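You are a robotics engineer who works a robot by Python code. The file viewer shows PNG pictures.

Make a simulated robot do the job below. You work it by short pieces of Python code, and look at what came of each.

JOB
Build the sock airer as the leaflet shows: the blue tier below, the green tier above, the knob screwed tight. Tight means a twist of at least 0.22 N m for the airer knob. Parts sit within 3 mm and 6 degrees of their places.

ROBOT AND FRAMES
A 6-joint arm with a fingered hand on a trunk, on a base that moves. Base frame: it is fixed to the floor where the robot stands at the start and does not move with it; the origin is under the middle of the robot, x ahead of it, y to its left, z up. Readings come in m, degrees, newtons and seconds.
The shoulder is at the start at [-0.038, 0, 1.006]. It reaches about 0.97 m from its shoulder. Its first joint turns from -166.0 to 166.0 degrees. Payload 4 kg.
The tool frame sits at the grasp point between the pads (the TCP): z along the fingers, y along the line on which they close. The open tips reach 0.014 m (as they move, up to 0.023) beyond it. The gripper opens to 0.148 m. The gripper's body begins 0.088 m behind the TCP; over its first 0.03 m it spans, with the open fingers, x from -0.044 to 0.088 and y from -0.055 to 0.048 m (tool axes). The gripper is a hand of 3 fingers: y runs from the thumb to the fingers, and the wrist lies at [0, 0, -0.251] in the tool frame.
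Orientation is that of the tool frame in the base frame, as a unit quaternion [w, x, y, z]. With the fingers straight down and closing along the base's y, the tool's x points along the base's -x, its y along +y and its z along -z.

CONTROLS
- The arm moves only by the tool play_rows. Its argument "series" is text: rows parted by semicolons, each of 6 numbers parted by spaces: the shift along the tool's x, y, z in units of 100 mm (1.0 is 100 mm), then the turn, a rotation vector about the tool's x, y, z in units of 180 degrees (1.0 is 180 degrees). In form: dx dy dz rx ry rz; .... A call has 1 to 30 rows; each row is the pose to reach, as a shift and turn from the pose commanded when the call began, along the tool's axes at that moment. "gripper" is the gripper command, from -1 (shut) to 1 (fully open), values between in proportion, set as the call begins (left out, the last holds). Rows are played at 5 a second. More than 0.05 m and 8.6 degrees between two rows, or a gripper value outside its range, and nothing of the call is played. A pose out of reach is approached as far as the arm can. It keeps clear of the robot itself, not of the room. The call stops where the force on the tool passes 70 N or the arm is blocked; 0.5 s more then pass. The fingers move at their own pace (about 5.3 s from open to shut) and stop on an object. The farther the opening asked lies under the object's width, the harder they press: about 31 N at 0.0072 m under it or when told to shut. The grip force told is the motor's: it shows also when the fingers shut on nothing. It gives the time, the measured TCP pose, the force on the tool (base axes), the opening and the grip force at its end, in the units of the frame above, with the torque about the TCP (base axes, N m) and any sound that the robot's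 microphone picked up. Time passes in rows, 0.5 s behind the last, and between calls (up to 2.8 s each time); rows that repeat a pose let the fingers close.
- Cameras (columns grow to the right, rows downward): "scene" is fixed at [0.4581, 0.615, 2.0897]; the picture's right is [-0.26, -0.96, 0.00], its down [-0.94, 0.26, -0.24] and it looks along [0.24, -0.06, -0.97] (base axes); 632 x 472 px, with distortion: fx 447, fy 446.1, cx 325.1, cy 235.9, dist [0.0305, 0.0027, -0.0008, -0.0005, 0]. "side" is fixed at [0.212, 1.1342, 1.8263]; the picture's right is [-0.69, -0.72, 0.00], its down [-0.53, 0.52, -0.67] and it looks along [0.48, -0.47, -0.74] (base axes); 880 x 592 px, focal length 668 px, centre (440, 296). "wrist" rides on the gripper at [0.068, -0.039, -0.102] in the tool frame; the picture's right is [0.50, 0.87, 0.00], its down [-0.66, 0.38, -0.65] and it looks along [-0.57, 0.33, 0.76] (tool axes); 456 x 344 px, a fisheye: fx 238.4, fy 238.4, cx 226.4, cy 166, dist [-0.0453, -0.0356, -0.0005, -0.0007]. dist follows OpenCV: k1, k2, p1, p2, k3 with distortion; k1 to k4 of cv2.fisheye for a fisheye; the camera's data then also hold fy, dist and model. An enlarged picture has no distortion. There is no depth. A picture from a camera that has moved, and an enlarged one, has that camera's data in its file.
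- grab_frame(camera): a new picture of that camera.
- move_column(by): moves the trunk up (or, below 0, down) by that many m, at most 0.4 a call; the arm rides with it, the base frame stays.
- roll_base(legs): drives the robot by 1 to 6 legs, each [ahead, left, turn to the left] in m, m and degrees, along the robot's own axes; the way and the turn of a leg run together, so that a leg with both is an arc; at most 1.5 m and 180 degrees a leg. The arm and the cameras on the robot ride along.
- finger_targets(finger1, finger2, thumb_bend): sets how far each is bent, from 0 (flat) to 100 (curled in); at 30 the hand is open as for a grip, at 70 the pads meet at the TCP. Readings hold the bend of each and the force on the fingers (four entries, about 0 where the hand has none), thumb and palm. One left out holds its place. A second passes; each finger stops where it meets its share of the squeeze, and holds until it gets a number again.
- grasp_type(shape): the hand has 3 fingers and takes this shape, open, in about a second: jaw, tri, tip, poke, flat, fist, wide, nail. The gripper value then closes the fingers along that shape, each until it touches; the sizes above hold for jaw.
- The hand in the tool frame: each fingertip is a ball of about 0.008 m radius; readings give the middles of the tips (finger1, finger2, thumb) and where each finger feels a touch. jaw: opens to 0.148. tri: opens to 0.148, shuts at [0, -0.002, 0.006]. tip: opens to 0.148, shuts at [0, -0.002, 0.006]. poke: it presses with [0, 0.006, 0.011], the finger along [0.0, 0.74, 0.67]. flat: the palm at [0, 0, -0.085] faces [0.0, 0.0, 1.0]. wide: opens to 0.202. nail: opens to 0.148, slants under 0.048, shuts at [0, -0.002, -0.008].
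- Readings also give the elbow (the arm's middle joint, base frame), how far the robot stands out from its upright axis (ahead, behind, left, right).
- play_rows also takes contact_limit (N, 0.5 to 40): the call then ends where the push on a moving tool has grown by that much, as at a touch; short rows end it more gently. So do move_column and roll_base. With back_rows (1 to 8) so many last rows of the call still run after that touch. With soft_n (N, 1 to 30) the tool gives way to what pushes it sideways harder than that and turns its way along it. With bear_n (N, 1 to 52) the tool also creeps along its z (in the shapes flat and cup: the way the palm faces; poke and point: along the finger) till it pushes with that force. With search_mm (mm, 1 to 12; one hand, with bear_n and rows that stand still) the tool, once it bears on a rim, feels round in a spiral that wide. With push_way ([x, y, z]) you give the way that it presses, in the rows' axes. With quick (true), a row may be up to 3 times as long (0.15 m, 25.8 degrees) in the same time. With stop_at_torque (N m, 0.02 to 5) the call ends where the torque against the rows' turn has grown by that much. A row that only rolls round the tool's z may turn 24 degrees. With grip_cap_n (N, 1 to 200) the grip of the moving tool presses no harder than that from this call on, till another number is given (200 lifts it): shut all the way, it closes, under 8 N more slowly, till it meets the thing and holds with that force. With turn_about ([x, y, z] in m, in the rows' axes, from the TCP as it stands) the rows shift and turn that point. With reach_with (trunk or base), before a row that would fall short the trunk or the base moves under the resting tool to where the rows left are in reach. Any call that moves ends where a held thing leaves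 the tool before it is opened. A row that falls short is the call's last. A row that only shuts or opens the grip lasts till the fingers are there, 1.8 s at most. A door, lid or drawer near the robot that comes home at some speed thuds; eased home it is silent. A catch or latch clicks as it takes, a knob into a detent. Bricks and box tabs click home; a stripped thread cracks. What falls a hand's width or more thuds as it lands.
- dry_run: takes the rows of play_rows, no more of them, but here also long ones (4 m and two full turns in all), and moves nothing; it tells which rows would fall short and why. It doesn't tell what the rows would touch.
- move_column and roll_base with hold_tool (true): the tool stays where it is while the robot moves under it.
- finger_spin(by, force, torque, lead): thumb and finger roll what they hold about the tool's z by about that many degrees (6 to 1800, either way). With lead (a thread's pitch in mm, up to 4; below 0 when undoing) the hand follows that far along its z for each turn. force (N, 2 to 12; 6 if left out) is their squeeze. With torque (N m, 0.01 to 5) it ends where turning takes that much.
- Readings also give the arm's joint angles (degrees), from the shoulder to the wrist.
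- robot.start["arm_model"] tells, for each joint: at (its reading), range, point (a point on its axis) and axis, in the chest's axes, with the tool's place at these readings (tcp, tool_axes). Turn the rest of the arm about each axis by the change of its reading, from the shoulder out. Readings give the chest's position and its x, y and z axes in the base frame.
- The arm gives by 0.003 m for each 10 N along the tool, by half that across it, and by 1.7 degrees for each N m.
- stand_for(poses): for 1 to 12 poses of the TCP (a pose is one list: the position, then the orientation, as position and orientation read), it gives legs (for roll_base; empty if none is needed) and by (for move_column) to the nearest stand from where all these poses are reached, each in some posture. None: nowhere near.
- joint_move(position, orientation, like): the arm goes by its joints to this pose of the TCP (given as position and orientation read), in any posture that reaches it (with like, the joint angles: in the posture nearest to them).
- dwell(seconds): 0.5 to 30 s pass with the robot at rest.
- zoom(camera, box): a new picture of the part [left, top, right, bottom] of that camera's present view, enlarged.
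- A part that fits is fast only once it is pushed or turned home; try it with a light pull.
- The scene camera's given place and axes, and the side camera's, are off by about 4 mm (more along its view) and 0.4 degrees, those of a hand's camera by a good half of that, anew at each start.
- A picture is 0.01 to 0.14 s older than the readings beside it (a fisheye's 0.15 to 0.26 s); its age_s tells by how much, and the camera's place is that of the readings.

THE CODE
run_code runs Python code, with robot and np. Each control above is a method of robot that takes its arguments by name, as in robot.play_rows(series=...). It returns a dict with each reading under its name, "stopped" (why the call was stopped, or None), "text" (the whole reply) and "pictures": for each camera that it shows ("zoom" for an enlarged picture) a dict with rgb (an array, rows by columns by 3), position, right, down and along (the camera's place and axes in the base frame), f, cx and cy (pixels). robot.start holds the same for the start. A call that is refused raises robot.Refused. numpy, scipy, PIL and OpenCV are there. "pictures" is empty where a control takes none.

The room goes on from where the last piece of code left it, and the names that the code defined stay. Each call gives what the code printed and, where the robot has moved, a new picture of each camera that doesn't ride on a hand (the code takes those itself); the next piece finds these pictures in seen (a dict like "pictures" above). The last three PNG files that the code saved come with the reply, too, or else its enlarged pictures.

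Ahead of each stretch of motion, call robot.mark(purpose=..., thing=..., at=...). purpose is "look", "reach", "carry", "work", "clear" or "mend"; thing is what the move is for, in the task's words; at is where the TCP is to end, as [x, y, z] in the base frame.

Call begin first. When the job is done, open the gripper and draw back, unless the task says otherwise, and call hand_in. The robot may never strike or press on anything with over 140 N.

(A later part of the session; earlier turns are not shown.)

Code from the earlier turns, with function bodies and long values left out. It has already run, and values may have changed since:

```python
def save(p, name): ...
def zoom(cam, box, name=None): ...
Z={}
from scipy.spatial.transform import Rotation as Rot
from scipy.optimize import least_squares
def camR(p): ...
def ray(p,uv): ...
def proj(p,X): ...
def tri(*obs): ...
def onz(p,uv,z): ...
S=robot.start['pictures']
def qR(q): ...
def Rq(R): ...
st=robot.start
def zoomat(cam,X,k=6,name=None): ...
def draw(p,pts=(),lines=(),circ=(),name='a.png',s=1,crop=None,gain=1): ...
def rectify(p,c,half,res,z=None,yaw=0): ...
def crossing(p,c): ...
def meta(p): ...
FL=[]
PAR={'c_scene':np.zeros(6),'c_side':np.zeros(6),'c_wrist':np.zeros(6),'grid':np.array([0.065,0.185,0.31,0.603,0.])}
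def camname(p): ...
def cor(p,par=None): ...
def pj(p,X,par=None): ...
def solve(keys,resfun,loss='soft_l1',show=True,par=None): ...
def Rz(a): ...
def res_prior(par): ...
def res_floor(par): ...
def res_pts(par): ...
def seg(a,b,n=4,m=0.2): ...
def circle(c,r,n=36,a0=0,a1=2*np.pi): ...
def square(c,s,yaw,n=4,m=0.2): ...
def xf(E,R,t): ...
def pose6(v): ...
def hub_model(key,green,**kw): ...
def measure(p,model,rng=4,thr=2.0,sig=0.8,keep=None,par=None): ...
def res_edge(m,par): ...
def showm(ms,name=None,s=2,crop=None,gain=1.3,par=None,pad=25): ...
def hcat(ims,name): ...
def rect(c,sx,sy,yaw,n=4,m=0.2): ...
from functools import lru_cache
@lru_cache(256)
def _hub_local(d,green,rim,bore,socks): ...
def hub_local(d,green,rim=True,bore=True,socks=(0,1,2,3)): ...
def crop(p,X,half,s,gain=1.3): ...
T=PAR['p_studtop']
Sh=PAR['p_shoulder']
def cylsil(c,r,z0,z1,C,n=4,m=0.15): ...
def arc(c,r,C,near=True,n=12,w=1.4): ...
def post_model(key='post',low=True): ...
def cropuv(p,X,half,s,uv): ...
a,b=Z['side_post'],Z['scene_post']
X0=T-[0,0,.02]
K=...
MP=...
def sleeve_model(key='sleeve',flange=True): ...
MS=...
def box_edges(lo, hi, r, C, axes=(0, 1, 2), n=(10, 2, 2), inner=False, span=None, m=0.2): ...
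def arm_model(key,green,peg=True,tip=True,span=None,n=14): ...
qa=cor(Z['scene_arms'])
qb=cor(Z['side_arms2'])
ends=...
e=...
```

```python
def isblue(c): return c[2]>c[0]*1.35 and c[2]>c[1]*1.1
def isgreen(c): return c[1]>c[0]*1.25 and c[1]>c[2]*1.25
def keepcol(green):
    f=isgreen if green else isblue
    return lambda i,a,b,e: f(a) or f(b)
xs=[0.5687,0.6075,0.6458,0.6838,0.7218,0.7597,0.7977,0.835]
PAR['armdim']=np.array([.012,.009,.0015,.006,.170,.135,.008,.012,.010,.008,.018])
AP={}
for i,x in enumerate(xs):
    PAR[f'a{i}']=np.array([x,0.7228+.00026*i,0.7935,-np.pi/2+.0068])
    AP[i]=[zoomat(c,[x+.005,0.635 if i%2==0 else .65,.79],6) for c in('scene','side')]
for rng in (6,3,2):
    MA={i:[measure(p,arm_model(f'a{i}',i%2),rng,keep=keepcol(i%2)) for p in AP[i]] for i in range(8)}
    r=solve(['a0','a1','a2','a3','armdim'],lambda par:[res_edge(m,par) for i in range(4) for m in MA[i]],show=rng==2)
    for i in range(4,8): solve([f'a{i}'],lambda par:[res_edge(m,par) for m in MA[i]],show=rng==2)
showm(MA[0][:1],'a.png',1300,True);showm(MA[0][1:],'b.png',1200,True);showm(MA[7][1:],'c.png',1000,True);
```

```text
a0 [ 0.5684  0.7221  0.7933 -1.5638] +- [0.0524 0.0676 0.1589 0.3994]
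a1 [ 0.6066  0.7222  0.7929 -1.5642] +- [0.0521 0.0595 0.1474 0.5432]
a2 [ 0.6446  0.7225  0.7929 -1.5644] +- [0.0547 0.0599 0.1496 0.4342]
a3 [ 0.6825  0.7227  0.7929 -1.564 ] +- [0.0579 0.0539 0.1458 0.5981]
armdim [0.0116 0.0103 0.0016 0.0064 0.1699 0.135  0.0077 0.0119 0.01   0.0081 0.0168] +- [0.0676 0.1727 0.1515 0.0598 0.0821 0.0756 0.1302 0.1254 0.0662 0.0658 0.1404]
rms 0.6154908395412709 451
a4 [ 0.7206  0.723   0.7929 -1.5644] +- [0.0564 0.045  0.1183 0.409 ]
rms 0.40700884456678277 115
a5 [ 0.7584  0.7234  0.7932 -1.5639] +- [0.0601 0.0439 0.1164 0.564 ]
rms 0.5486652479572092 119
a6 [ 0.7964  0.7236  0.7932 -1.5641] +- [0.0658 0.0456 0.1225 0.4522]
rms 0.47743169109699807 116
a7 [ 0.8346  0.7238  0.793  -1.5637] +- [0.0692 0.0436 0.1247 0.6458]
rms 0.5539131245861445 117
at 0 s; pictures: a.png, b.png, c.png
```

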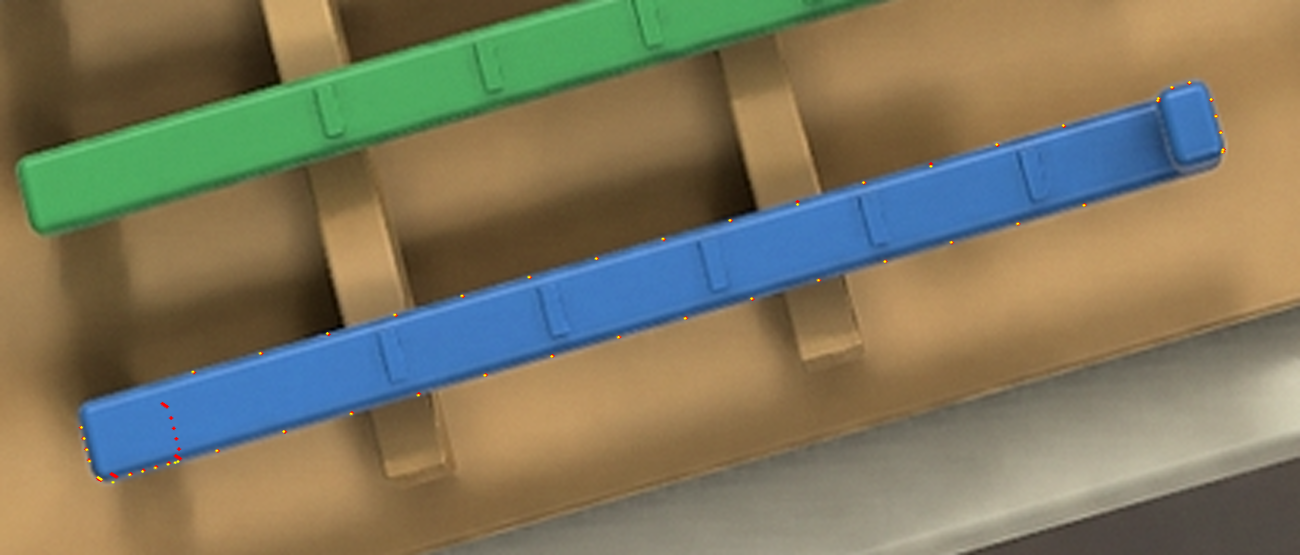

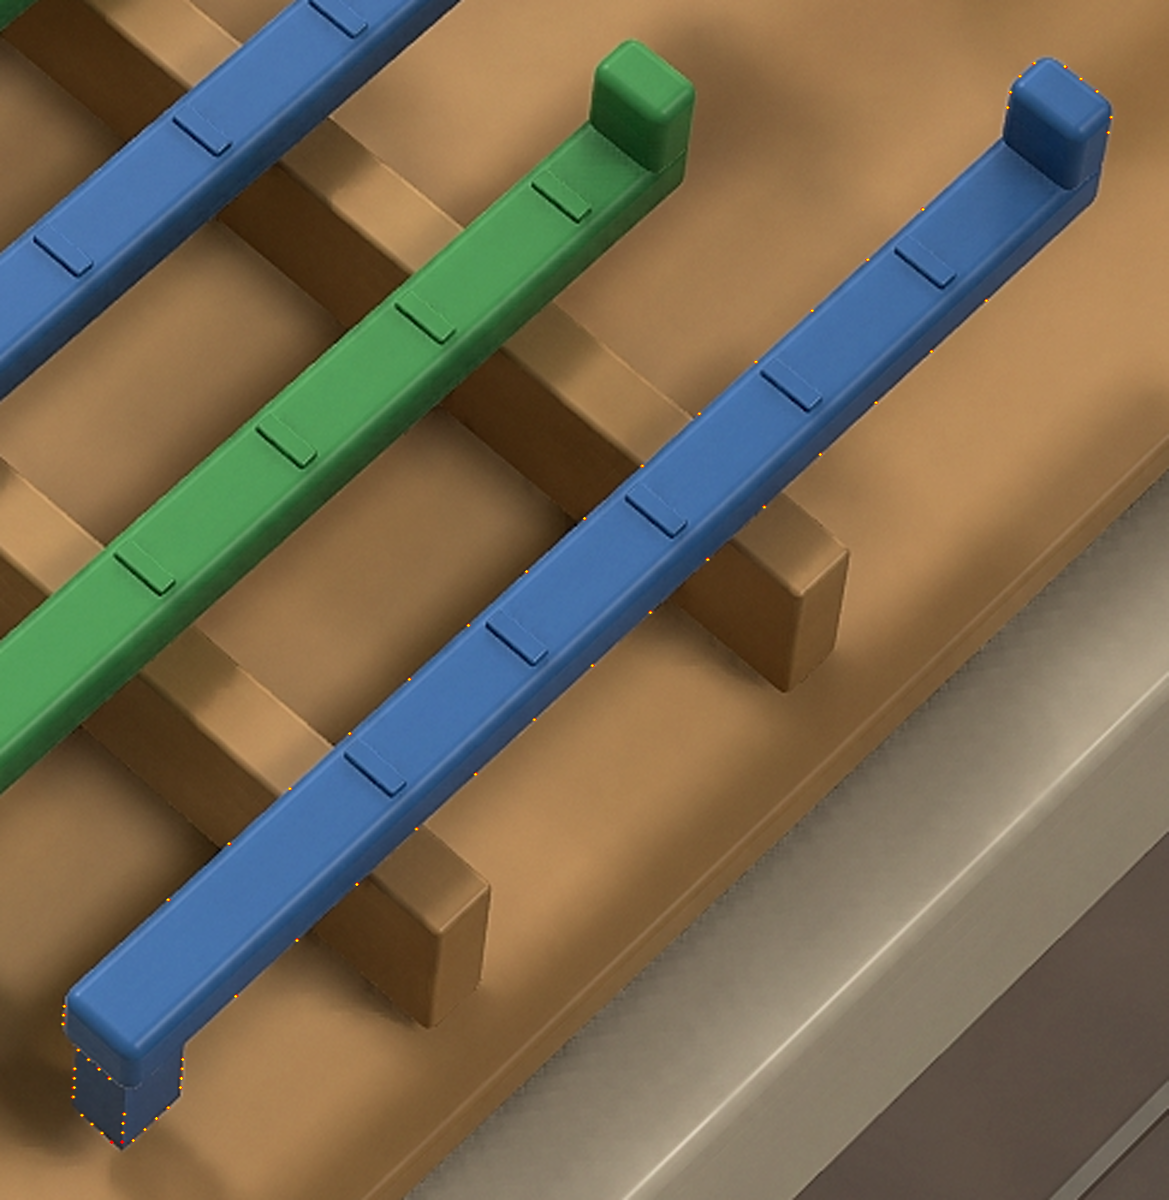

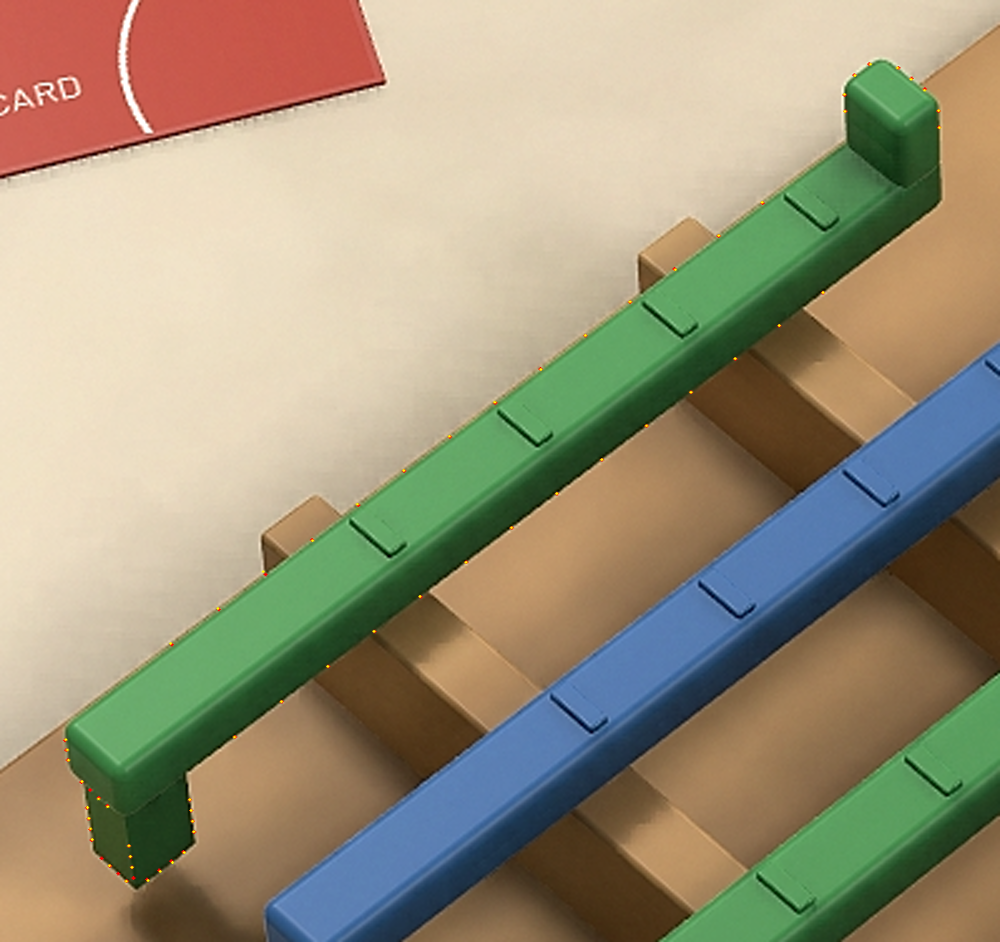

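```python
R0=qR([0,0,1,0])
def Rdown(psi): return Rz(np.radians(psi))@R0     # psi=0: start orientation, tool x along base -x
def pose(p,psi): return [float(v) for v in p]+Rq(Rdown(psi))
pc=PAR['post'][:2]
# tool +x points outward along an arm => arm direction angle th = psi+180
poses=[pose([.835,.66,.80],90),pose([.568,.66,.80],90),pose([*pc,1.125],0),pose([.835,.66,.87],90)]
for th in (0,90,180,270): poses.append(pose([*(pc+.08*np.array([np.cos(np.radians(th)),np.sin(np.radians(th))])),.95],th-180))
for th in (45,135,225,315): poses.append(pose([*(pc+.08*np.array([np.cos(np.radians(th)),np.sin(np.radians(th))])),1.06],th-180))
print(robot.stand_for(poses=poses)['text'])
print(robot.stand_for(poses=poses[4:]+poses[1:3])['text'])
zoom('scene',[420,330,632,472],'a.png');zoom('side',[700,400,880,592],'b.png');zoom('side',[520,340,700,460],'c.png');
```

```text
legs: [[0.375, 0.225, 0.0]]
by: 0.1
legs: [[0.375, 0.075, 0.0]]
by: 0.1
at 0 s; pictures: scene, side, a.png, b.png, c.png
```

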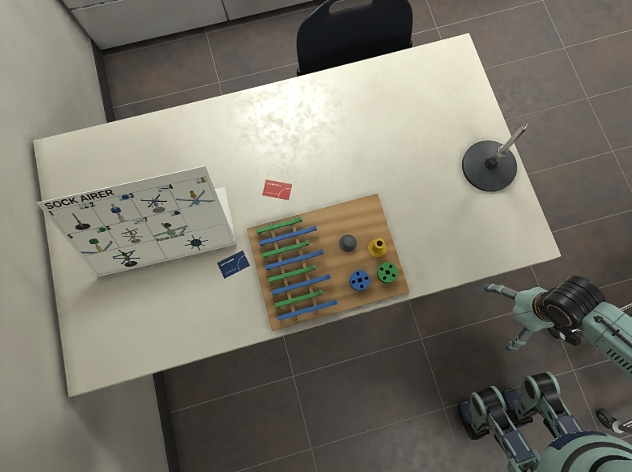

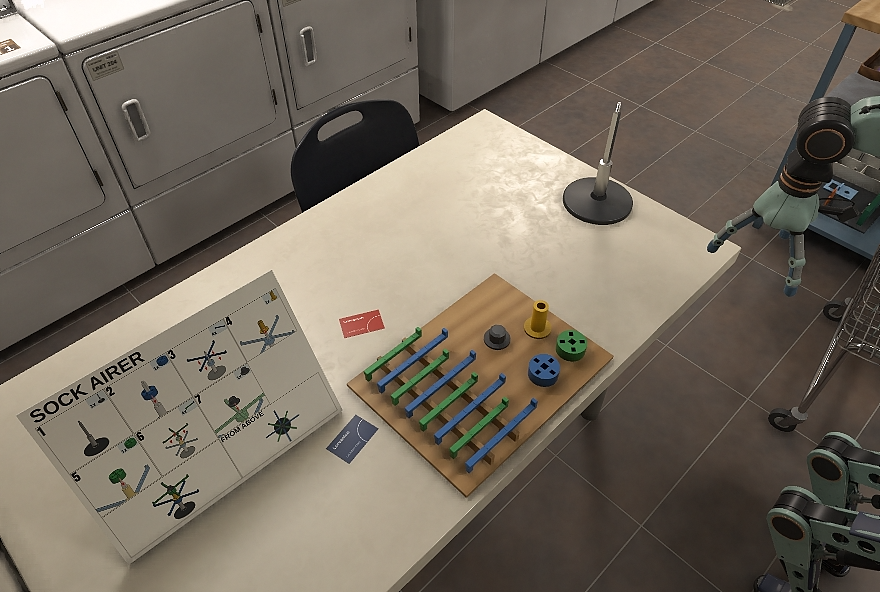

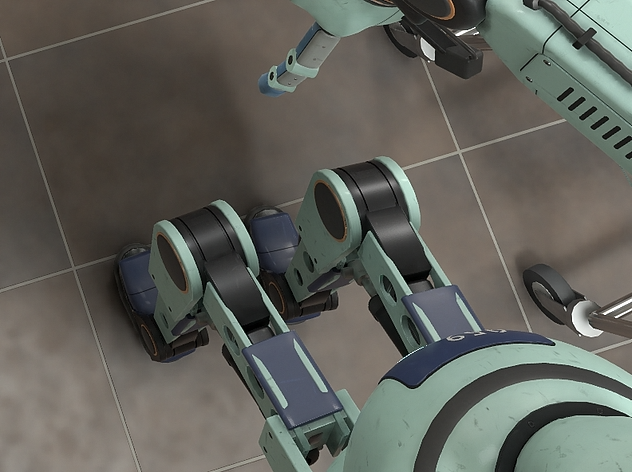

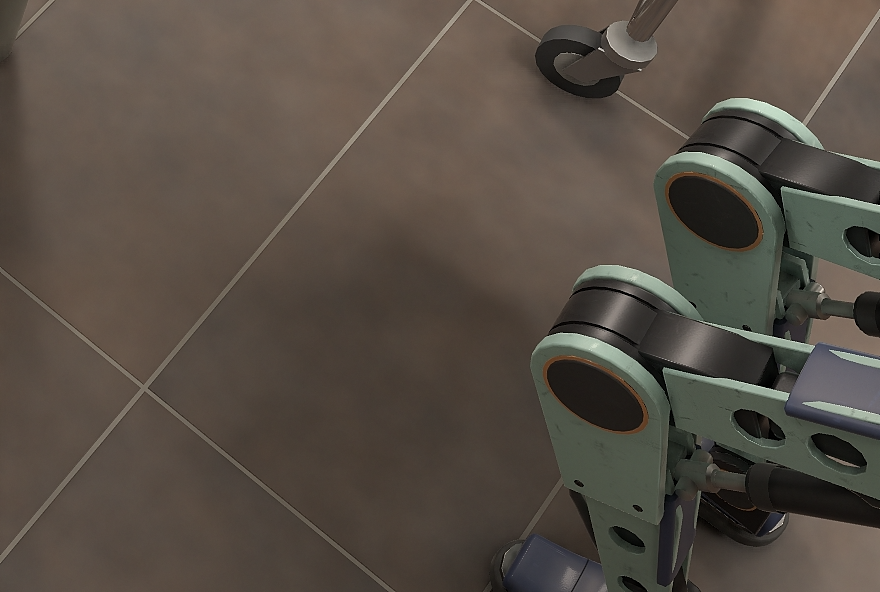

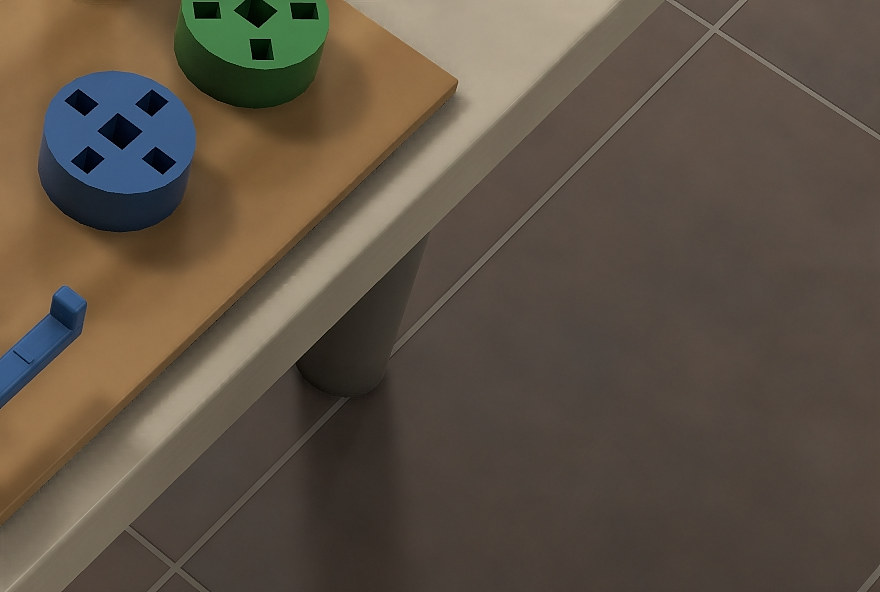

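```python
cs,cd=cor(S['scene']),cor(S['side'])
print('table leg',onz(cd,(590,411),0))
print('knee L',tri((cs,(478.5,405)),(cd,(784,528))),'knee R',tri((cs,(530.5,392.5)),(cd,(823,468))))
for z in (.6,.7,.8,.9): print(z,[onz(cs,u,z) for u in [(550,449),(565,438),(585,433),(605,437),(625,448),(536,470)]])
for n,u,v in [('leaflet top R',(205,167),(272,270)),('top L',(38,202),(17,415)),('bottom R',(235,245),(343,412)),('bottom L',(98,277),(129,564))]: print(n,tri((cs,u),(cd,v)))
print('rails',[onz(cor(Z['side_arms2']),u,.793) for u in [(506,474),(635,352)]])
AM=robot.start['arm_model']
JI=[0,1,3,4,5,6]
def fk(q,chest,Rc):
    Rr=np.eye(3);t=np.zeros(3);pts=[]
    for j in range(7):
        if j==2: continue
        a=np.array(AM['axis'][j]);a/=np.linalg.norm(a);p=np.array(AM['point'][j]);Rj=Rot.from_rotvec(a*np.radians(q[j]-AM['at'][j])).as_matrix()
        pts.append(chest+Rc@(Rr@p+t))
        t=t+Rr@(p-Rj@p);Rr=Rr@Rj
    return chest+Rc@(Rr@np.array(AM['tcp'])+t),Rc@Rr@np.array(AM['tool_axes']).T,pts
def ik(p,R,q0,chest,Rc):
    def f(x):
        q=np.zeros(7);q[JI]=x;a,b,_=fk(q,chest,Rc);return np.r_[(a-p)*10,Rot.from_matrix(b@R.T).as_rotvec()]
    r=least_squares(f,np.array(q0,float)[JI]);q=np.zeros(7);q[JI]=r.x;return q,np.linalg.norm(r.fun[:3])/10
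ch=np.array(st['chest position']);Rc=np.array(st['chest axes']).T
print(fk(st['joint angles'],ch,Rc)[:2])
zoom('wrist',[150,0,400,60],'a.png');
```

```text
table leg [ 0.7066 -0.008  -0.    ]
knee L (array([0.1115, 0.1324, 0.3357]), [0.0034719589140651897, 0.003471958914065127]) knee R (array([ 0.1153, -0.0502,  0.3726]), [0.007869875598389416, 0.007869875598389517])
0.6 [array([-0.0116,  0.0399,  0.6   ]), array([ 0.0055, -0.0157,  0.6   ]), array([ 0.0035, -0.0794,  0.6   ]), array([-0.0216, -0.1324,  0.6   ]), array([-0.0643, -0.1765,  0.6   ]), array([-0.0546,  0.1027,  0.6   ])]
0.7 [array([0.0197, 0.0785, 0.7   ]), array([0.0358, 0.0266, 0.7   ]), array([ 0.0339, -0.0328,  0.7   ]), array([ 0.0104, -0.0823,  0.7   ]), array([-0.0294, -0.1235,  0.7   ]), array([-0.0204,  0.137 ,  0.7   ])]
0.8 [array([0.0511, 0.117 , 0.8   ]), array([0.066 , 0.0688, 0.8   ]), array([0.0643, 0.0137, 0.8   ]), array([ 0.0425, -0.0322,  0.8   ]), array([ 0.0055, -0.0705,  0.8   ]), array([0.0139, 0.1713, 0.8   ])]
0.9 [array([0.0825, 0.1555, 0.9   ]), array([0.0962, 0.1111, 0.9   ]), array([0.0946, 0.0602, 0.9   ]), array([0.0745, 0.0178, 0.9   ]), array([ 0.0404, -0.0174,  0.9   ]), array([0.0481, 0.2057, 0.9   ])]
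leaflet top R (array([0.9671, 0.7961, 1.0267]), [0.0007152189463357241, 0.0007152189463358521])
top L (array([0.9851, 1.2142, 1.021 ]), [0.0002687474883553632, 0.0002687474883552199])
bottom R (array([0.8165, 0.8029, 0.7671]), [0.0013243035697147265, 0.0013243035697145659])
bottom L (array([0.8314, 1.2175, 0.764 ]), [0.001322154339014064, 0.0013221543390144089])
rails [array([0.5519, 0.6822, 0.793 ]), array([0.5526, 0.6166, 0.793 ])]
(array([0.4154, 0.1637, 1.0211]), array([[-1.0001,  0.0012, -0.0002],
       [ 0.0012,  1.    ,  0.0005],
       [ 0.0002,  0.0005, -1.0001]]))
at 0 s; pictures: a.png
```

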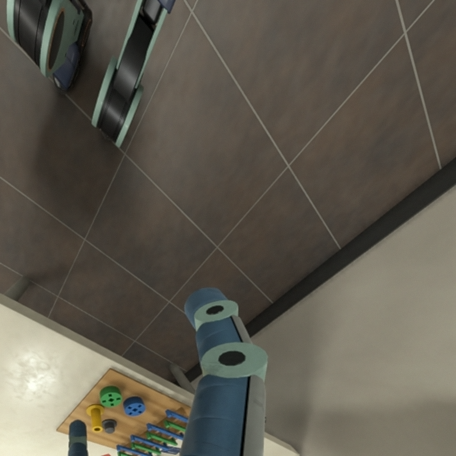

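```python
robot.mark(purpose='reach',thing='blue hub',at=[0.4155,0.1637,1.14])
st=robot.move_column(by=0.12);print(st['text'])
```

```text
t: 2.0
position: [0.4144, 0.1639, 1.1408]
orientation: [0.0, 0.0, 1.0, 0.0]
ft_force: [0.4, -1.1, 0.6]
wrist_torque: [-0.02, 0.0, -0.01]
finger_gap: 0.1478
gripper_force: 0.0
shape: jaw
bend: [30.0, 30.0, 30.0]
finger forces: [0.1, 0.0, 0.0, 0.0, 0.0, 0.0]
fingertips: [[0.0708, 0.0415, 0.0062], [-0.0705, 0.0408, 0.0063], [0.0008, -0.0822, 0.0061]]
joint angles: [-22.2, 7.8, 0.0, 95.8, -3.0, 69.4, -67.0]
elbow: [0.1056, 0.0313, 1.4785]
trunk travel left (down, up): [-0.275, 0.042]
robot x, y, heading: [-0.0037, -0.0007, 0.2]
stands out: [0.497, 0.279, 0.337, 0.26]
chest position: [-0.0553, 0.0001, 1.1285]
chest axes: [[0.9913, 0.0, -0.1314], [0.0, 1.0, 0.0], [0.1314, 0.0, 0.9913]]
at 2 s; pictures: scene, side
```

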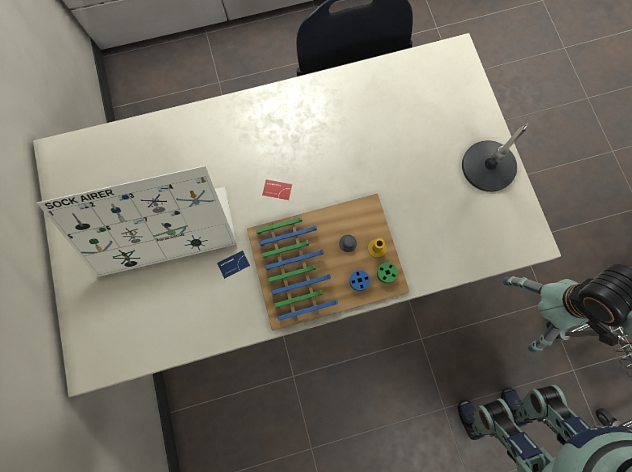

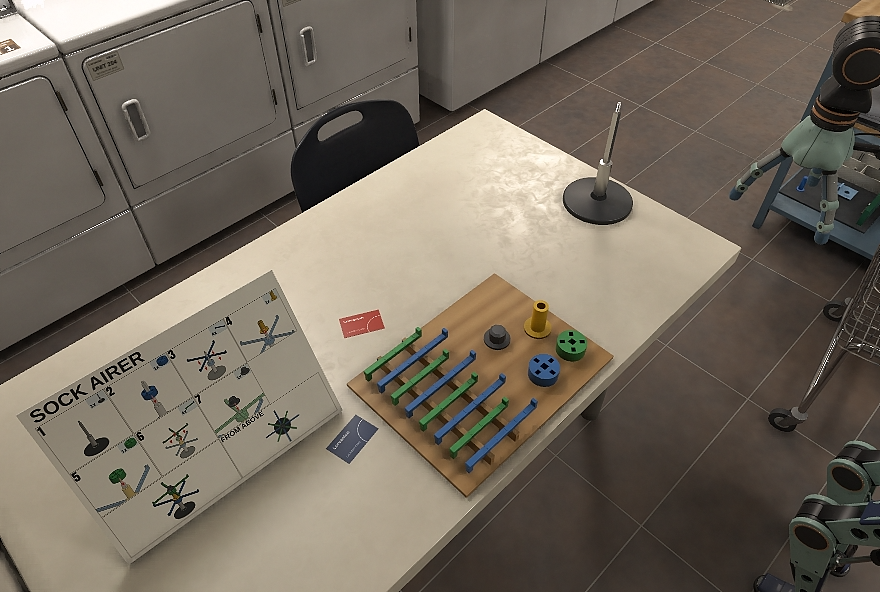

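```python
for z in (.8,.9,1.0): print(z,[onz(cs,u,z) for u in [(560,449),(580,432),(603,426),(625,429)]])
ch=np.array(st['chest position']);Rc=np.array(st['chest axes']).T
def u2(th): return np.array([np.cos(np.radians(th)),np.sin(np.radians(th)),0])
def guess(p,psi,ch):
    az=np.degrees(np.arctan2(p[1]-ch[1],p[0]-ch[0]-.03)); return [-az,30,0,70,0,70,az-psi-88.8]
pc3=np.r_[pc,0]
TP=[('a0',[.568,.655,.805],-30),('a7',[.835,.655,.805],-30),('a6A',[.796,.655,.805],-210),('sleeve',[*pc,1.125],-90),('hub',[.613,.472,.8],-90),('hubg',[.613,.387,.8],-90)]
for th in (0,-90,-180,-270): TP.append((f'b{th}',pc3+.087*u2(th)+[0,0,.94],th+60))
for th in (-45,-135,-225,-315): TP.append((f'g{th}',pc3+.087*u2(th)+[0,0,1.07],th+60))
for b in ([.385,.21],[.4,.2]):
    c=ch+[*b,0];print(b)
    for n,p,psi in TP:
        q,e=ik(np.array(p),Rdown(psi),guess(p,psi,c),c,Rc);print(n,q.round(0),round(e,4),round(np.linalg.norm(np.array(p)+[0,0,.251]-(c+Rc@[.03,0,0])),3))
def wgrab():
    S['wrist']=robot.grab_frame(camera='wrist')['pictures']['wrist'];return S['wrist']
def wzoom(Xs,pad=6,name=None):
    uv=pj(S['wrist'],np.atleast_2d(Xs));lo=uv.min(0)-pad;hi=uv.max(0)+pad
    lo=np.maximum(lo,0);hi=np.minimum(hi,[456,344])
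    return zoom('wrist',[*lo,*hi],name)
wgrab()
Z['w1_parts']=wzoom(np.vstack([hub_model('h_blue',0)(PAR,None)[:,:3],hub_model('h_green',0)(PAR,None)[:,:3],PAR['sleeve']]))
print(meta(Z['w1_parts']))
ms=[measure(Z['w1_parts'],m,5) for m in (hub_model('h_blue',0),hub_model('h_green',1),sleeve_model())];showm(ms,'a.png',2);
```

```text
0.8 [array([0.0446, 0.092 , 0.8   ]), array([0.0698, 0.0252, 0.8   ]), array([ 0.0684, -0.0386,  0.8   ]), array([ 0.0476, -0.0904,  0.8   ])]
0.9 [array([0.0765, 0.1324, 0.9   ]), array([0.0997, 0.0709, 0.9   ]), array([0.0985, 0.012 , 0.9   ]), array([ 0.0792, -0.0358,  0.9   ])]
1.0 [array([0.1084, 0.1729, 1.    ]), array([0.1296, 0.1165, 1.    ]), array([0.1285, 0.0626, 1.    ]), array([0.1109, 0.0188, 1.    ])]
[0.385, 0.21]
a0 [-64.  45.   0. 106. -15.  27.  17.] 0.0 0.496
a7 [-43.  61.   0.  63.  -7.  52. -13.] 0.0 0.655
a6A [-45.  57.   0.  72.  -7.  46. 170.] 0.0 0.627
sleeve [ 27.  21.   0.  78.   4.  74. -28.] 0.0 0.607
hub [-45.  35.   0. 130. -30.  11.  75.] 0.0 0.372
hubg [-34.  32.   0. 140. -70.   5. 104.] 0.0 0.318
b0 [  23.   44.    0.   69.    3.   60. -174.] 0.0 0.636
b-90 [ 34.  39.   0.  81.   5.  54. -97.] 0.0 0.599
b-180 [ 31.  24.   0. 109.   6.  41.  -5.] 0.0 0.48
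b-270 [ 17.  28.   0.  99.   3.  45. 101.] 0.0 0.525
g-45 [  29.   38.    0.   59.    4.   77. -135.] 0.0 0.665
g-135 [ 36.  21.   0.  90.   5.  64. -53.] 0.0 0.565
g-225 [ 23.  12.   0. 102.   3.  59.  50.] 0.0 0.511
g-315 [ 18.  29.   0.  75.   3.  70. 146.] 0.0 0.619
[0.4, 0.2]
a0 [-66.  45.   0. 105. -15.  28.  19.] 0.0 0.499
a7 [-44.  60.   0.  64.  -7.  51. -12.] 0.0 0.651
a6A [-47.  56.   0.  73.  -8.  46. 172.] 0.0 0.624
sleeve [ 27.  19.   0.  83.   4.  72. -28.] 0.0 0.591
hub [-48.  35.   0. 131. -32.  10.  80.] 0.0 0.369
hubg [-37.  32.   0. 141. -82.   5. 119.] 0.0 0.312
b0 [  22.   41.    0.   75.    3.   57. -174.] 0.0 0.618
b-90 [ 34.  36.   0.  85.   5.  52. -97.] 0.0 0.581
b-180 [ 31.  22.   0. 113.   6.  39.  -5.] 0.0 0.462
b-270 [ 17.  26.   0. 103.   3.  43. 101.] 0.0 0.508
g-45 [  29.   35.    0.   65.    4.   74. -135.] 0.0 0.648
g-135 [ 36.  18.   0.  94.   5.  62. -54.] 0.0 0.548
g-225 [ 23.   9.   0. 106.   3.  58.  50.] 0.0 0.495
g-315 [ 18.  26.   0.  79.   3.  68. 146.] 0.0 0.603
{'position': array([0.346 , 0.1253, 1.2436]), 'right': array([-0.5003,  0.8659, -0.0005]), 'down': array([0.6547, 0.3786, 0.6543]), 'along': array([ 0.5667,  0.3271, -0.7563]), 'f': 1587.0, 'cx': -110.1, 'cy': 210.6, 'age_s': 0.156}
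at 2 s; pictures: a.png
```

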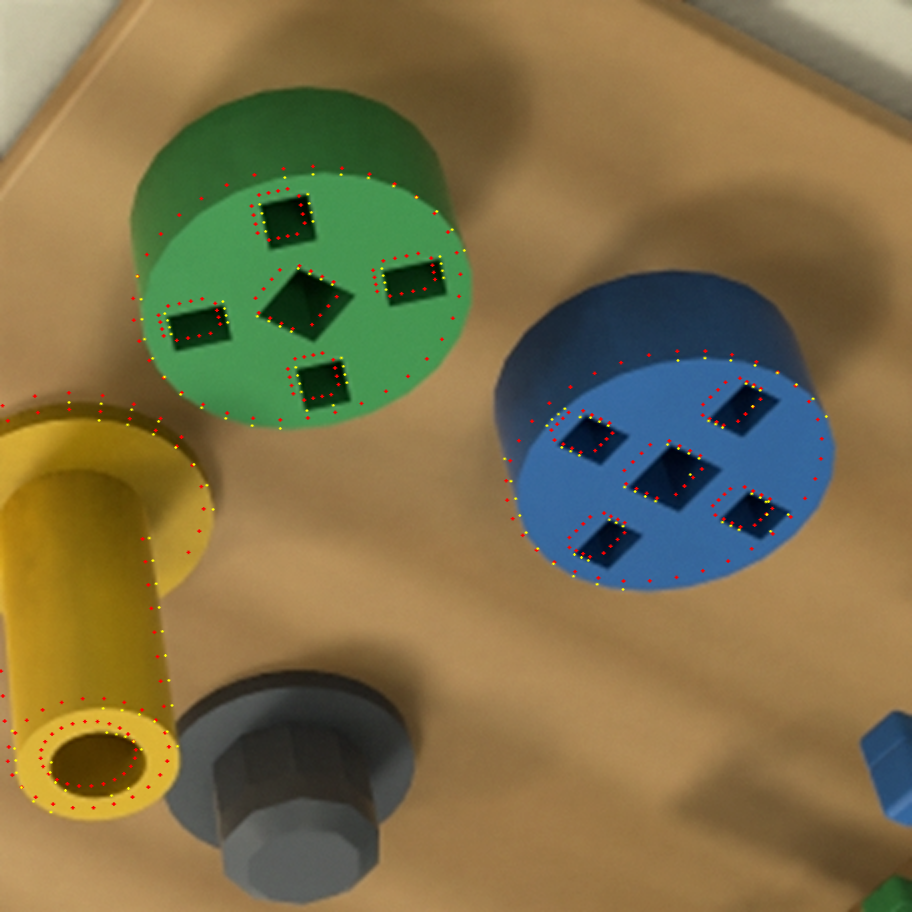

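```python
robot.mark(purpose='reach',thing='blue hub',at=[0.78,0.375,1.14])
st=robot.roll_base(legs=[[0.368,0.21,0]]);print(st['text'])
wgrab();print(meta(S['wrist']));draw(S['wrist'],s=2,name='a.png');
```

```text
t: 5.0
position: [0.7963, 0.3697, 1.1415]
orientation: [0.0, 0.0, 1.0, 0.0]
ft_force: [-0.1, -1.1, 0.1]
wrist_torque: [0.02, 0.01, -0.01]
finger_gap: 0.1478
gripper_force: 0.0
shape: jaw
bend: [30.0, 30.0, 30.0]
finger forces: [0.1, 0.1, 0.1, 0.1, 0.0, 0.0]
fingertips: [[0.0708, 0.0415, 0.0062], [-0.0705, 0.0408, 0.0063], [0.0008, -0.0822, 0.0061]]
joint angles: [-22.2, 7.7, 0.0, 95.8, -3.0, 69.5, -67.0]
elbow: [0.4869, 0.24, 1.4744]
trunk travel left (down, up): [-0.275, 0.042]
robot x, y, heading: [0.3791, 0.2091, 0.1]
stands out: [0.499, 0.278, 0.338, 0.26]
chest position: [0.3259, 0.206, 1.1291]
chest axes: [[0.9912, 0.0, -0.1326], [0.0, 1.0, -0.0002], [0.1326, 0.0002, 0.9912]]
{'position': array([0.7262, 0.3315, 1.2438]), 'right': array([-0.502 ,  0.8649, -0.0006]), 'down': array([0.6548, 0.3805, 0.6531]), 'along': array([ 0.565 ,  0.3274, -0.7574]), 'f': 238.4, 'cx': 226.4, 'cy': 166.0, 'fy': 238.4, 'dist': array([-0.0453, -0.0356, -0.0005, -0.0007]), 'model': 'fisheye', 'age_s': 0.157}
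at 5 s; pictures: scene, side, a.png
```

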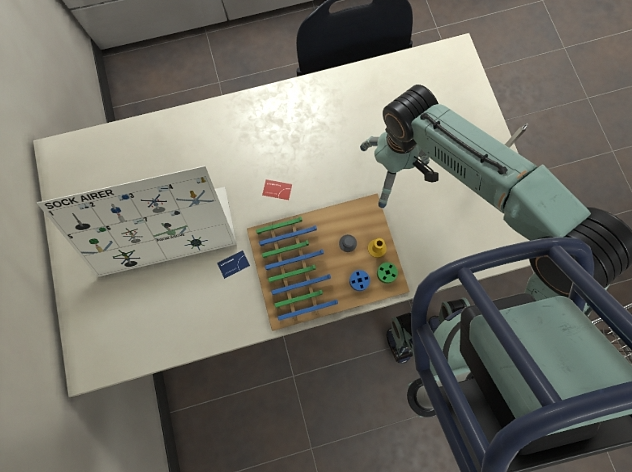

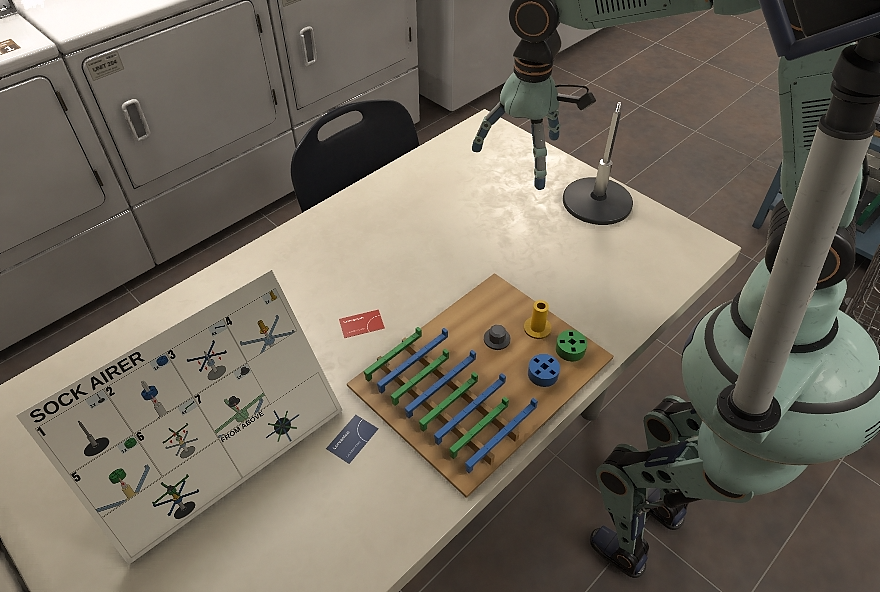

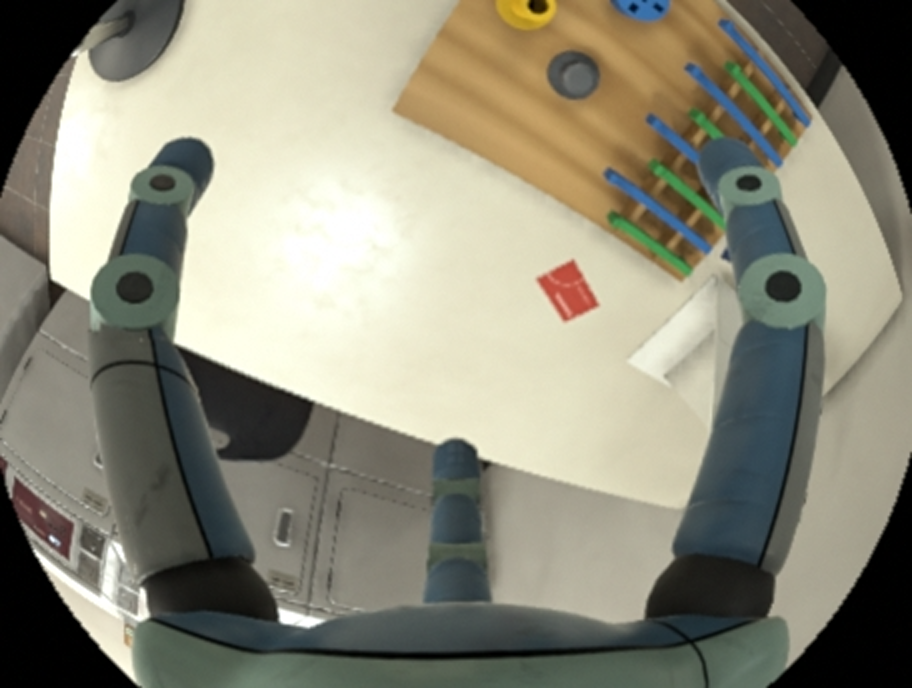

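```python
print(st['orientation'],st['position'])
def cor(p,par=None):
    par=par or PAR
    if '_R' not in p: p['_R']=camR(p); p['_n']=camname(p)
    c=par['c_'+p['_n']]; R0_=p['_R']; pos=p['position']
    v=par.get(p.get('_v'))
    if v is not None: R0_=Rot.from_rotvec(v[3:]).as_matrix()@R0_; pos=pos+v[:3]
    R=R0_@Rot.from_rotvec(c[3:]).as_matrix()
    q=dict(p); q['position']=pos+R0_@c[:3]; q['right'],q['down'],q['along']=R.T; q['cx']=p['cx']-.5;q['cy']=p['cy']-.5; q['R']=R
    return q
for f in FL:
    if f[0]=='wrist': f[1]['_v']='v0'
Z['w0_parts']['_v']='v0';Z['w1_parts']['_v']='v1'
for k in('v0','v1','v2'): PAR[k]=np.zeros(6)
VS=np.array([.0007]*3+[.002]*3)
def mpts(m): return m(PAR,cor(S['wrist'])['position'])[:,:3]
def fitview(v,items,rngs=(8,4,2),w=1):
    for rng in rngs:
        ms=[measure(p,m,rng,keep=k) for p,m,k in items]
        solve([v],lambda par:[res_edge(m,par) for m in ms]+[par[v]/VS/w],show=rng==rngs[-1])
    return ms
WM={}
WM['v1']=fitview('v1',[(Z['w1_parts'],m,None) for m in (hub_model('h_blue',0),hub_model('h_green',1),sleeve_model())])
items=[]
for m,k in ((hub_model('h_blue',0),None),(sleeve_model(),None),(arm_model('a7',1),keepcol(1)),(arm_model('a0',0),keepcol(0)),(post_model(),None)):
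    p=wzoom(mpts(m),3);p['_v']='v2';items.append((p,m,k));print(p['f'],p['position'])
ms=fitview('v2',items[:4],w=3)
ms=fitview('v2',items,(3,2),w=3);WM['v2']=ms
hcat([showm([m],None,1) for m in ms[:3]],'a.png');hcat([showm([m],None,1.4) for m in ms[3:]],'b.png')
```

```text
[0.0, 0.0, 1.0, 0.0] [0.7963, 0.3697, 1.1415]
v1 [ 0.0031 -0.0002 -0.0019 -0.001   0.0042 -0.0005] +- [0.4293 0.3218 0.4175 0.5967 0.8285 0.4773]
rms 0.49752366713356183 317
1701.1 [0.7262 0.3315 1.2438]
1701.1 [0.7262 0.3315 1.2438]
1701.1 [0.7262 0.3315 1.2438]
281.6 [0.7262 0.3315 1.2438]
309.3 [0.7262 0.3315 1.2438]
v2 [ 0.0005 -0.0006  0.0001  0.0014 -0.0012 -0.0023] +- [0.1517 0.1688 0.1413 0.4152 0.3486 0.1234]
rms 1.0005398569029555 270
v2 [ 0.0005 -0.0003  0.0004  0.0005 -0.0012 -0.0022] +- [0.1382 0.1    0.0682 0.2307 0.3187 0.0846]
rms 0.9630693710136147 325
at 5 s; pictures: a.png, b.png
```

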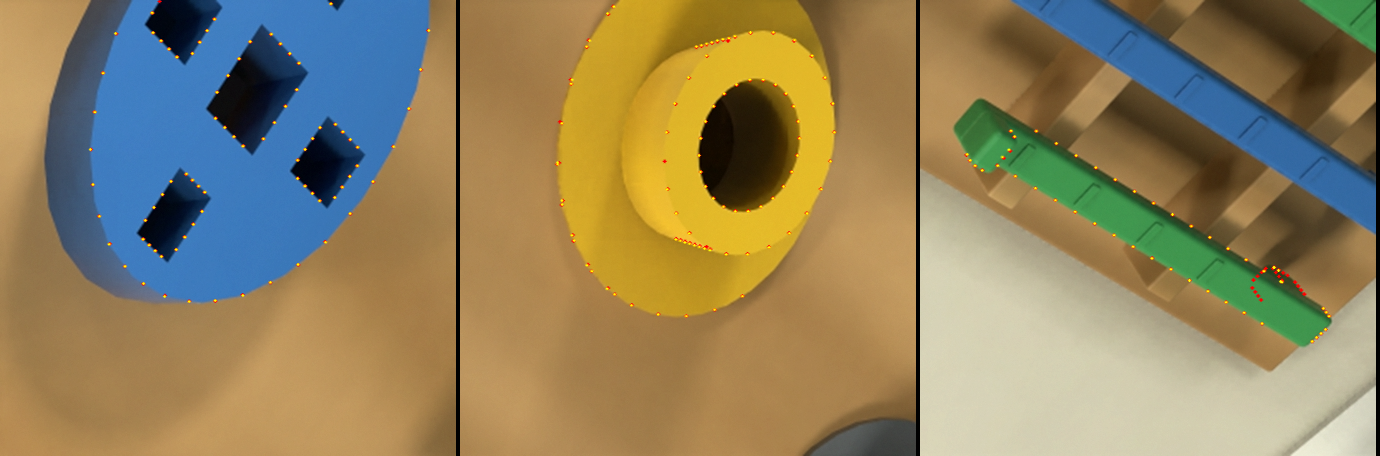

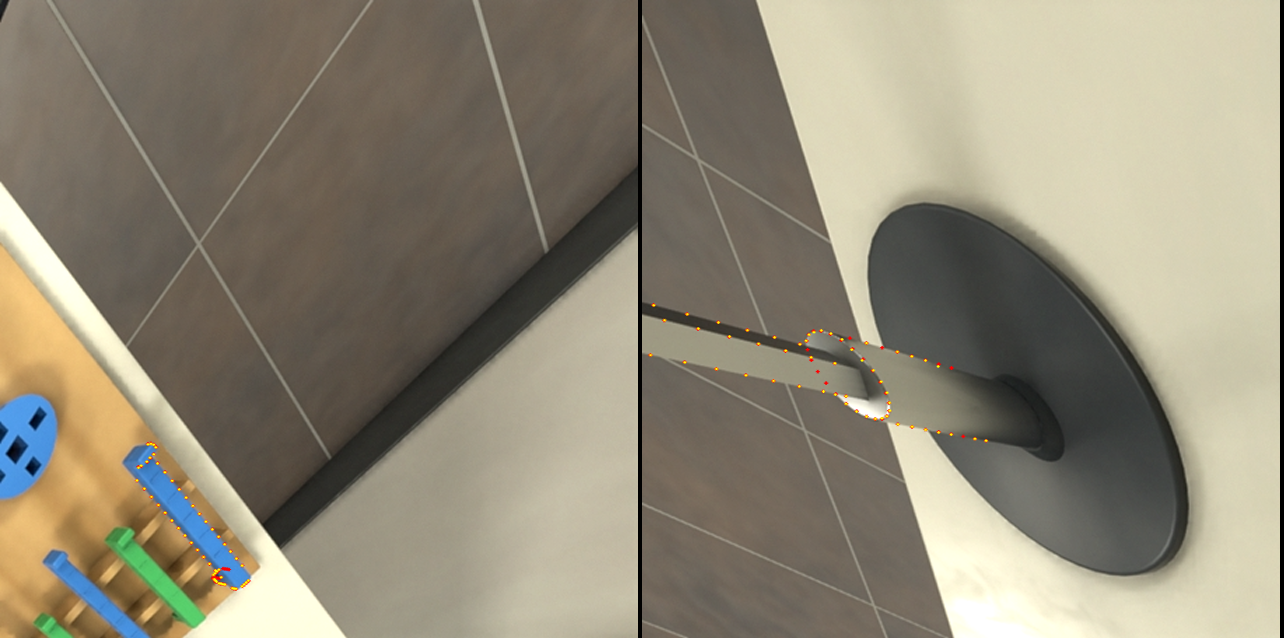

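```python
from scipy.spatial.transform import Slerp
W0=Z['w0_parts']
RM=R0.T@camR(W0); TM=R0.T@(W0['position']-np.array(robot.start['position']))
print(TM)
CMD={}
def meas():
    w=wgrab(); return np.array(st['position']), camR(w)@RM.T
def sync(): CMD['p'],CMD['R']=meas()
def psi_of(R): 
    D=R@R0.T; return np.degrees(np.arctan2(D[1,0]-D[0,1],D[0,0]+D[1,1]))
def gcmd(gap): return float(np.clip(2*gap/0.148-1,-1,1))
def brief(s=None):
    s=s or st
    for k in ['t','stopped','position','ft_force','wrist_torque','finger_gap','gripper_force','bend','finger forces','fingertips','joint angles']: print(k,s.get(k),end='; ')
    known=set(robot.start.keys());print({k:v for k,v in s.items() if k not in known})
def play(poses,**kw):
    global st
    p0,Rc0=CMD['p'],CMD['R']
    rows=[np.r_[Rc0.T@(p-p0)*10,Rot.from_matrix(Rc0.T@R).as_rotvec()/np.pi] for p,R in poses]
    for i in range(1,len(rows)):
        v=rows[i][3:];n=np.linalg.norm(v)
        if n>.3 and v@rows[i-1][3:]<0: rows[i][3:]=v*(n-2)/n
    st=robot.play_rows(series='; '.join(' '.join(f'{x:.5f}' for x in r) for r in rows),**kw)
    CMD['p'],CMD['R']=np.array(poses[-1][0]),poses[-1][1]
    if st['stopped']: print('STOPPED',st['stopped']); sync()
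    return st
def path(pts,R1=None,turn=None,rad=0.05,vmax=0.047,wmax=8.2,acc=0.012,ts=(0,1),still=0,nmin=2):
    # rounded polyline from the commanded pose; turn = yaw about the vertical (deg) to choose the way round
    P=[CMD['p']]+[np.array(p,float) for p in pts];Ra=CMD['R'];R1=Ra if R1 is None else R1
    D=[P[0]]
    for a,b,c in zip(P,P[1:],P[2:]):
        r=min(rad,np.linalg.norm(b-a)*.5,np.linalg.norm(c-b)*.5)
        s=b+(a-b)/np.linalg.norm(a-b)*r;e=b+(c-b)/np.linalg.norm(c-b)*r
        D+=[(1-t)**2*s+2*t*(1-t)*b+t*t*e for t in np.linspace(0,1,12)]
    D=np.array(D+[P[-1]]);L=np.r_[0,np.cumsum(np.linalg.norm(np.diff(D,axis=0),axis=1))]
    d=(psi_of(R1)-psi_of(Ra)+180)%360-180
    if turn is not None: d+=360*round((turn-d)/360)
    rest=Rot.from_matrix(R1@(Rz(np.radians(d))@Ra).T).as_rotvec()
    def prof(n,v,a): i=np.arange(n);return np.minimum(v,a*np.minimum(i+.7,n-i-.3))
    n=nmin
    while prof(n,vmax,acc).sum()<L[-1] or prof(max(1,int(round(n*(ts[1]-ts[0])))),wmax,4.).sum()<abs(d)+np.degrees(np.linalg.norm(rest)): n+=1
    s=np.cumsum(prof(n,vmax,acc));s*=L[-1]/s[-1]
    m=max(1,int(round(n*(ts[1]-ts[0]))));k0=min(int(round(n*ts[0])),n-m);w=np.zeros(n);w[k0:k0+m]=prof(m,wmax,4.);w=np.cumsum(w)/w.sum()
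    out=[(np.array([np.interp(si,L,D[:,k]) for k in range(3)]),Rot.from_rotvec(rest*wi).as_matrix()@Rz(np.radians(d*wi))@Ra) for si,wi in zip(s,w)]
    return out+[out[-1]]*still
def go(poses,**kw):
    while len(poses)>30:
        k=len(poses)//2 if len(poses)<=60 else 30
        play(poses[:k],**kw);poses=poses[k:]
        if st['stopped']: return st
    return play(poses,**kw)
def err():
    p,R=meas();print('meas-cmd mm',(p-CMD['p'])*1000,'deg',np.degrees(Rot.from_matrix(R@CMD['R'].T).as_rotvec()),'psi',psi_of(R),'z',R[:,2]);return p,R
sync()
hb=PAR['h_blue']
tgt=[hb[0],hb[1],0.85]
robot.mark(purpose='reach',thing='blue hub',at=[float(hb[0]),float(hb[1]),0.802])
rows=path([[hb[0],hb[1],0.93],tgt],Rdown(-60),still=1);print(len(rows))
go(rows,gripper=gcmd(0.08));brief();err();print(st['orientation'])
draw(S['wrist'],s=2,name='a.png');
```

```text
[ 0.0676 -0.0388 -0.1033]
13
t 7.9; stopped None; position [0.6124, 0.4728, 0.8489]; ft_force [-0.9, -0.2, -0.8]; wrist_torque [0.04, 0.02, 0.05]; finger_gap 0.0791; gripper_force 0.1; bend [48.0, 48.0, 49.0]; finger forces [0.2, 0.1, 0.0, 0.0, 0.1, 0.0]; fingertips [[0.0413, 0.024, 0.0069], [-0.0409, 0.0233, 0.0065], [0.0002, -0.0477, 0.0058]]; joint angles [-46.0, 27.6, 0.0, 130.4, -17.7, 17.8, 32.9]; {"joints allow a turn about the tool's z of": [140.0, -200.0]}
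meas-cmd mm [-0.7307  0.5043 -1.1   ] deg [-0.1361  0.2115 -0.1455] psi -60.145522778247994 z [-0.0037 -0.0024 -1.    ]
[-0.001, 0.502, 0.865, -0.002]
at 8 s; pictures: scene, side, a.png
```

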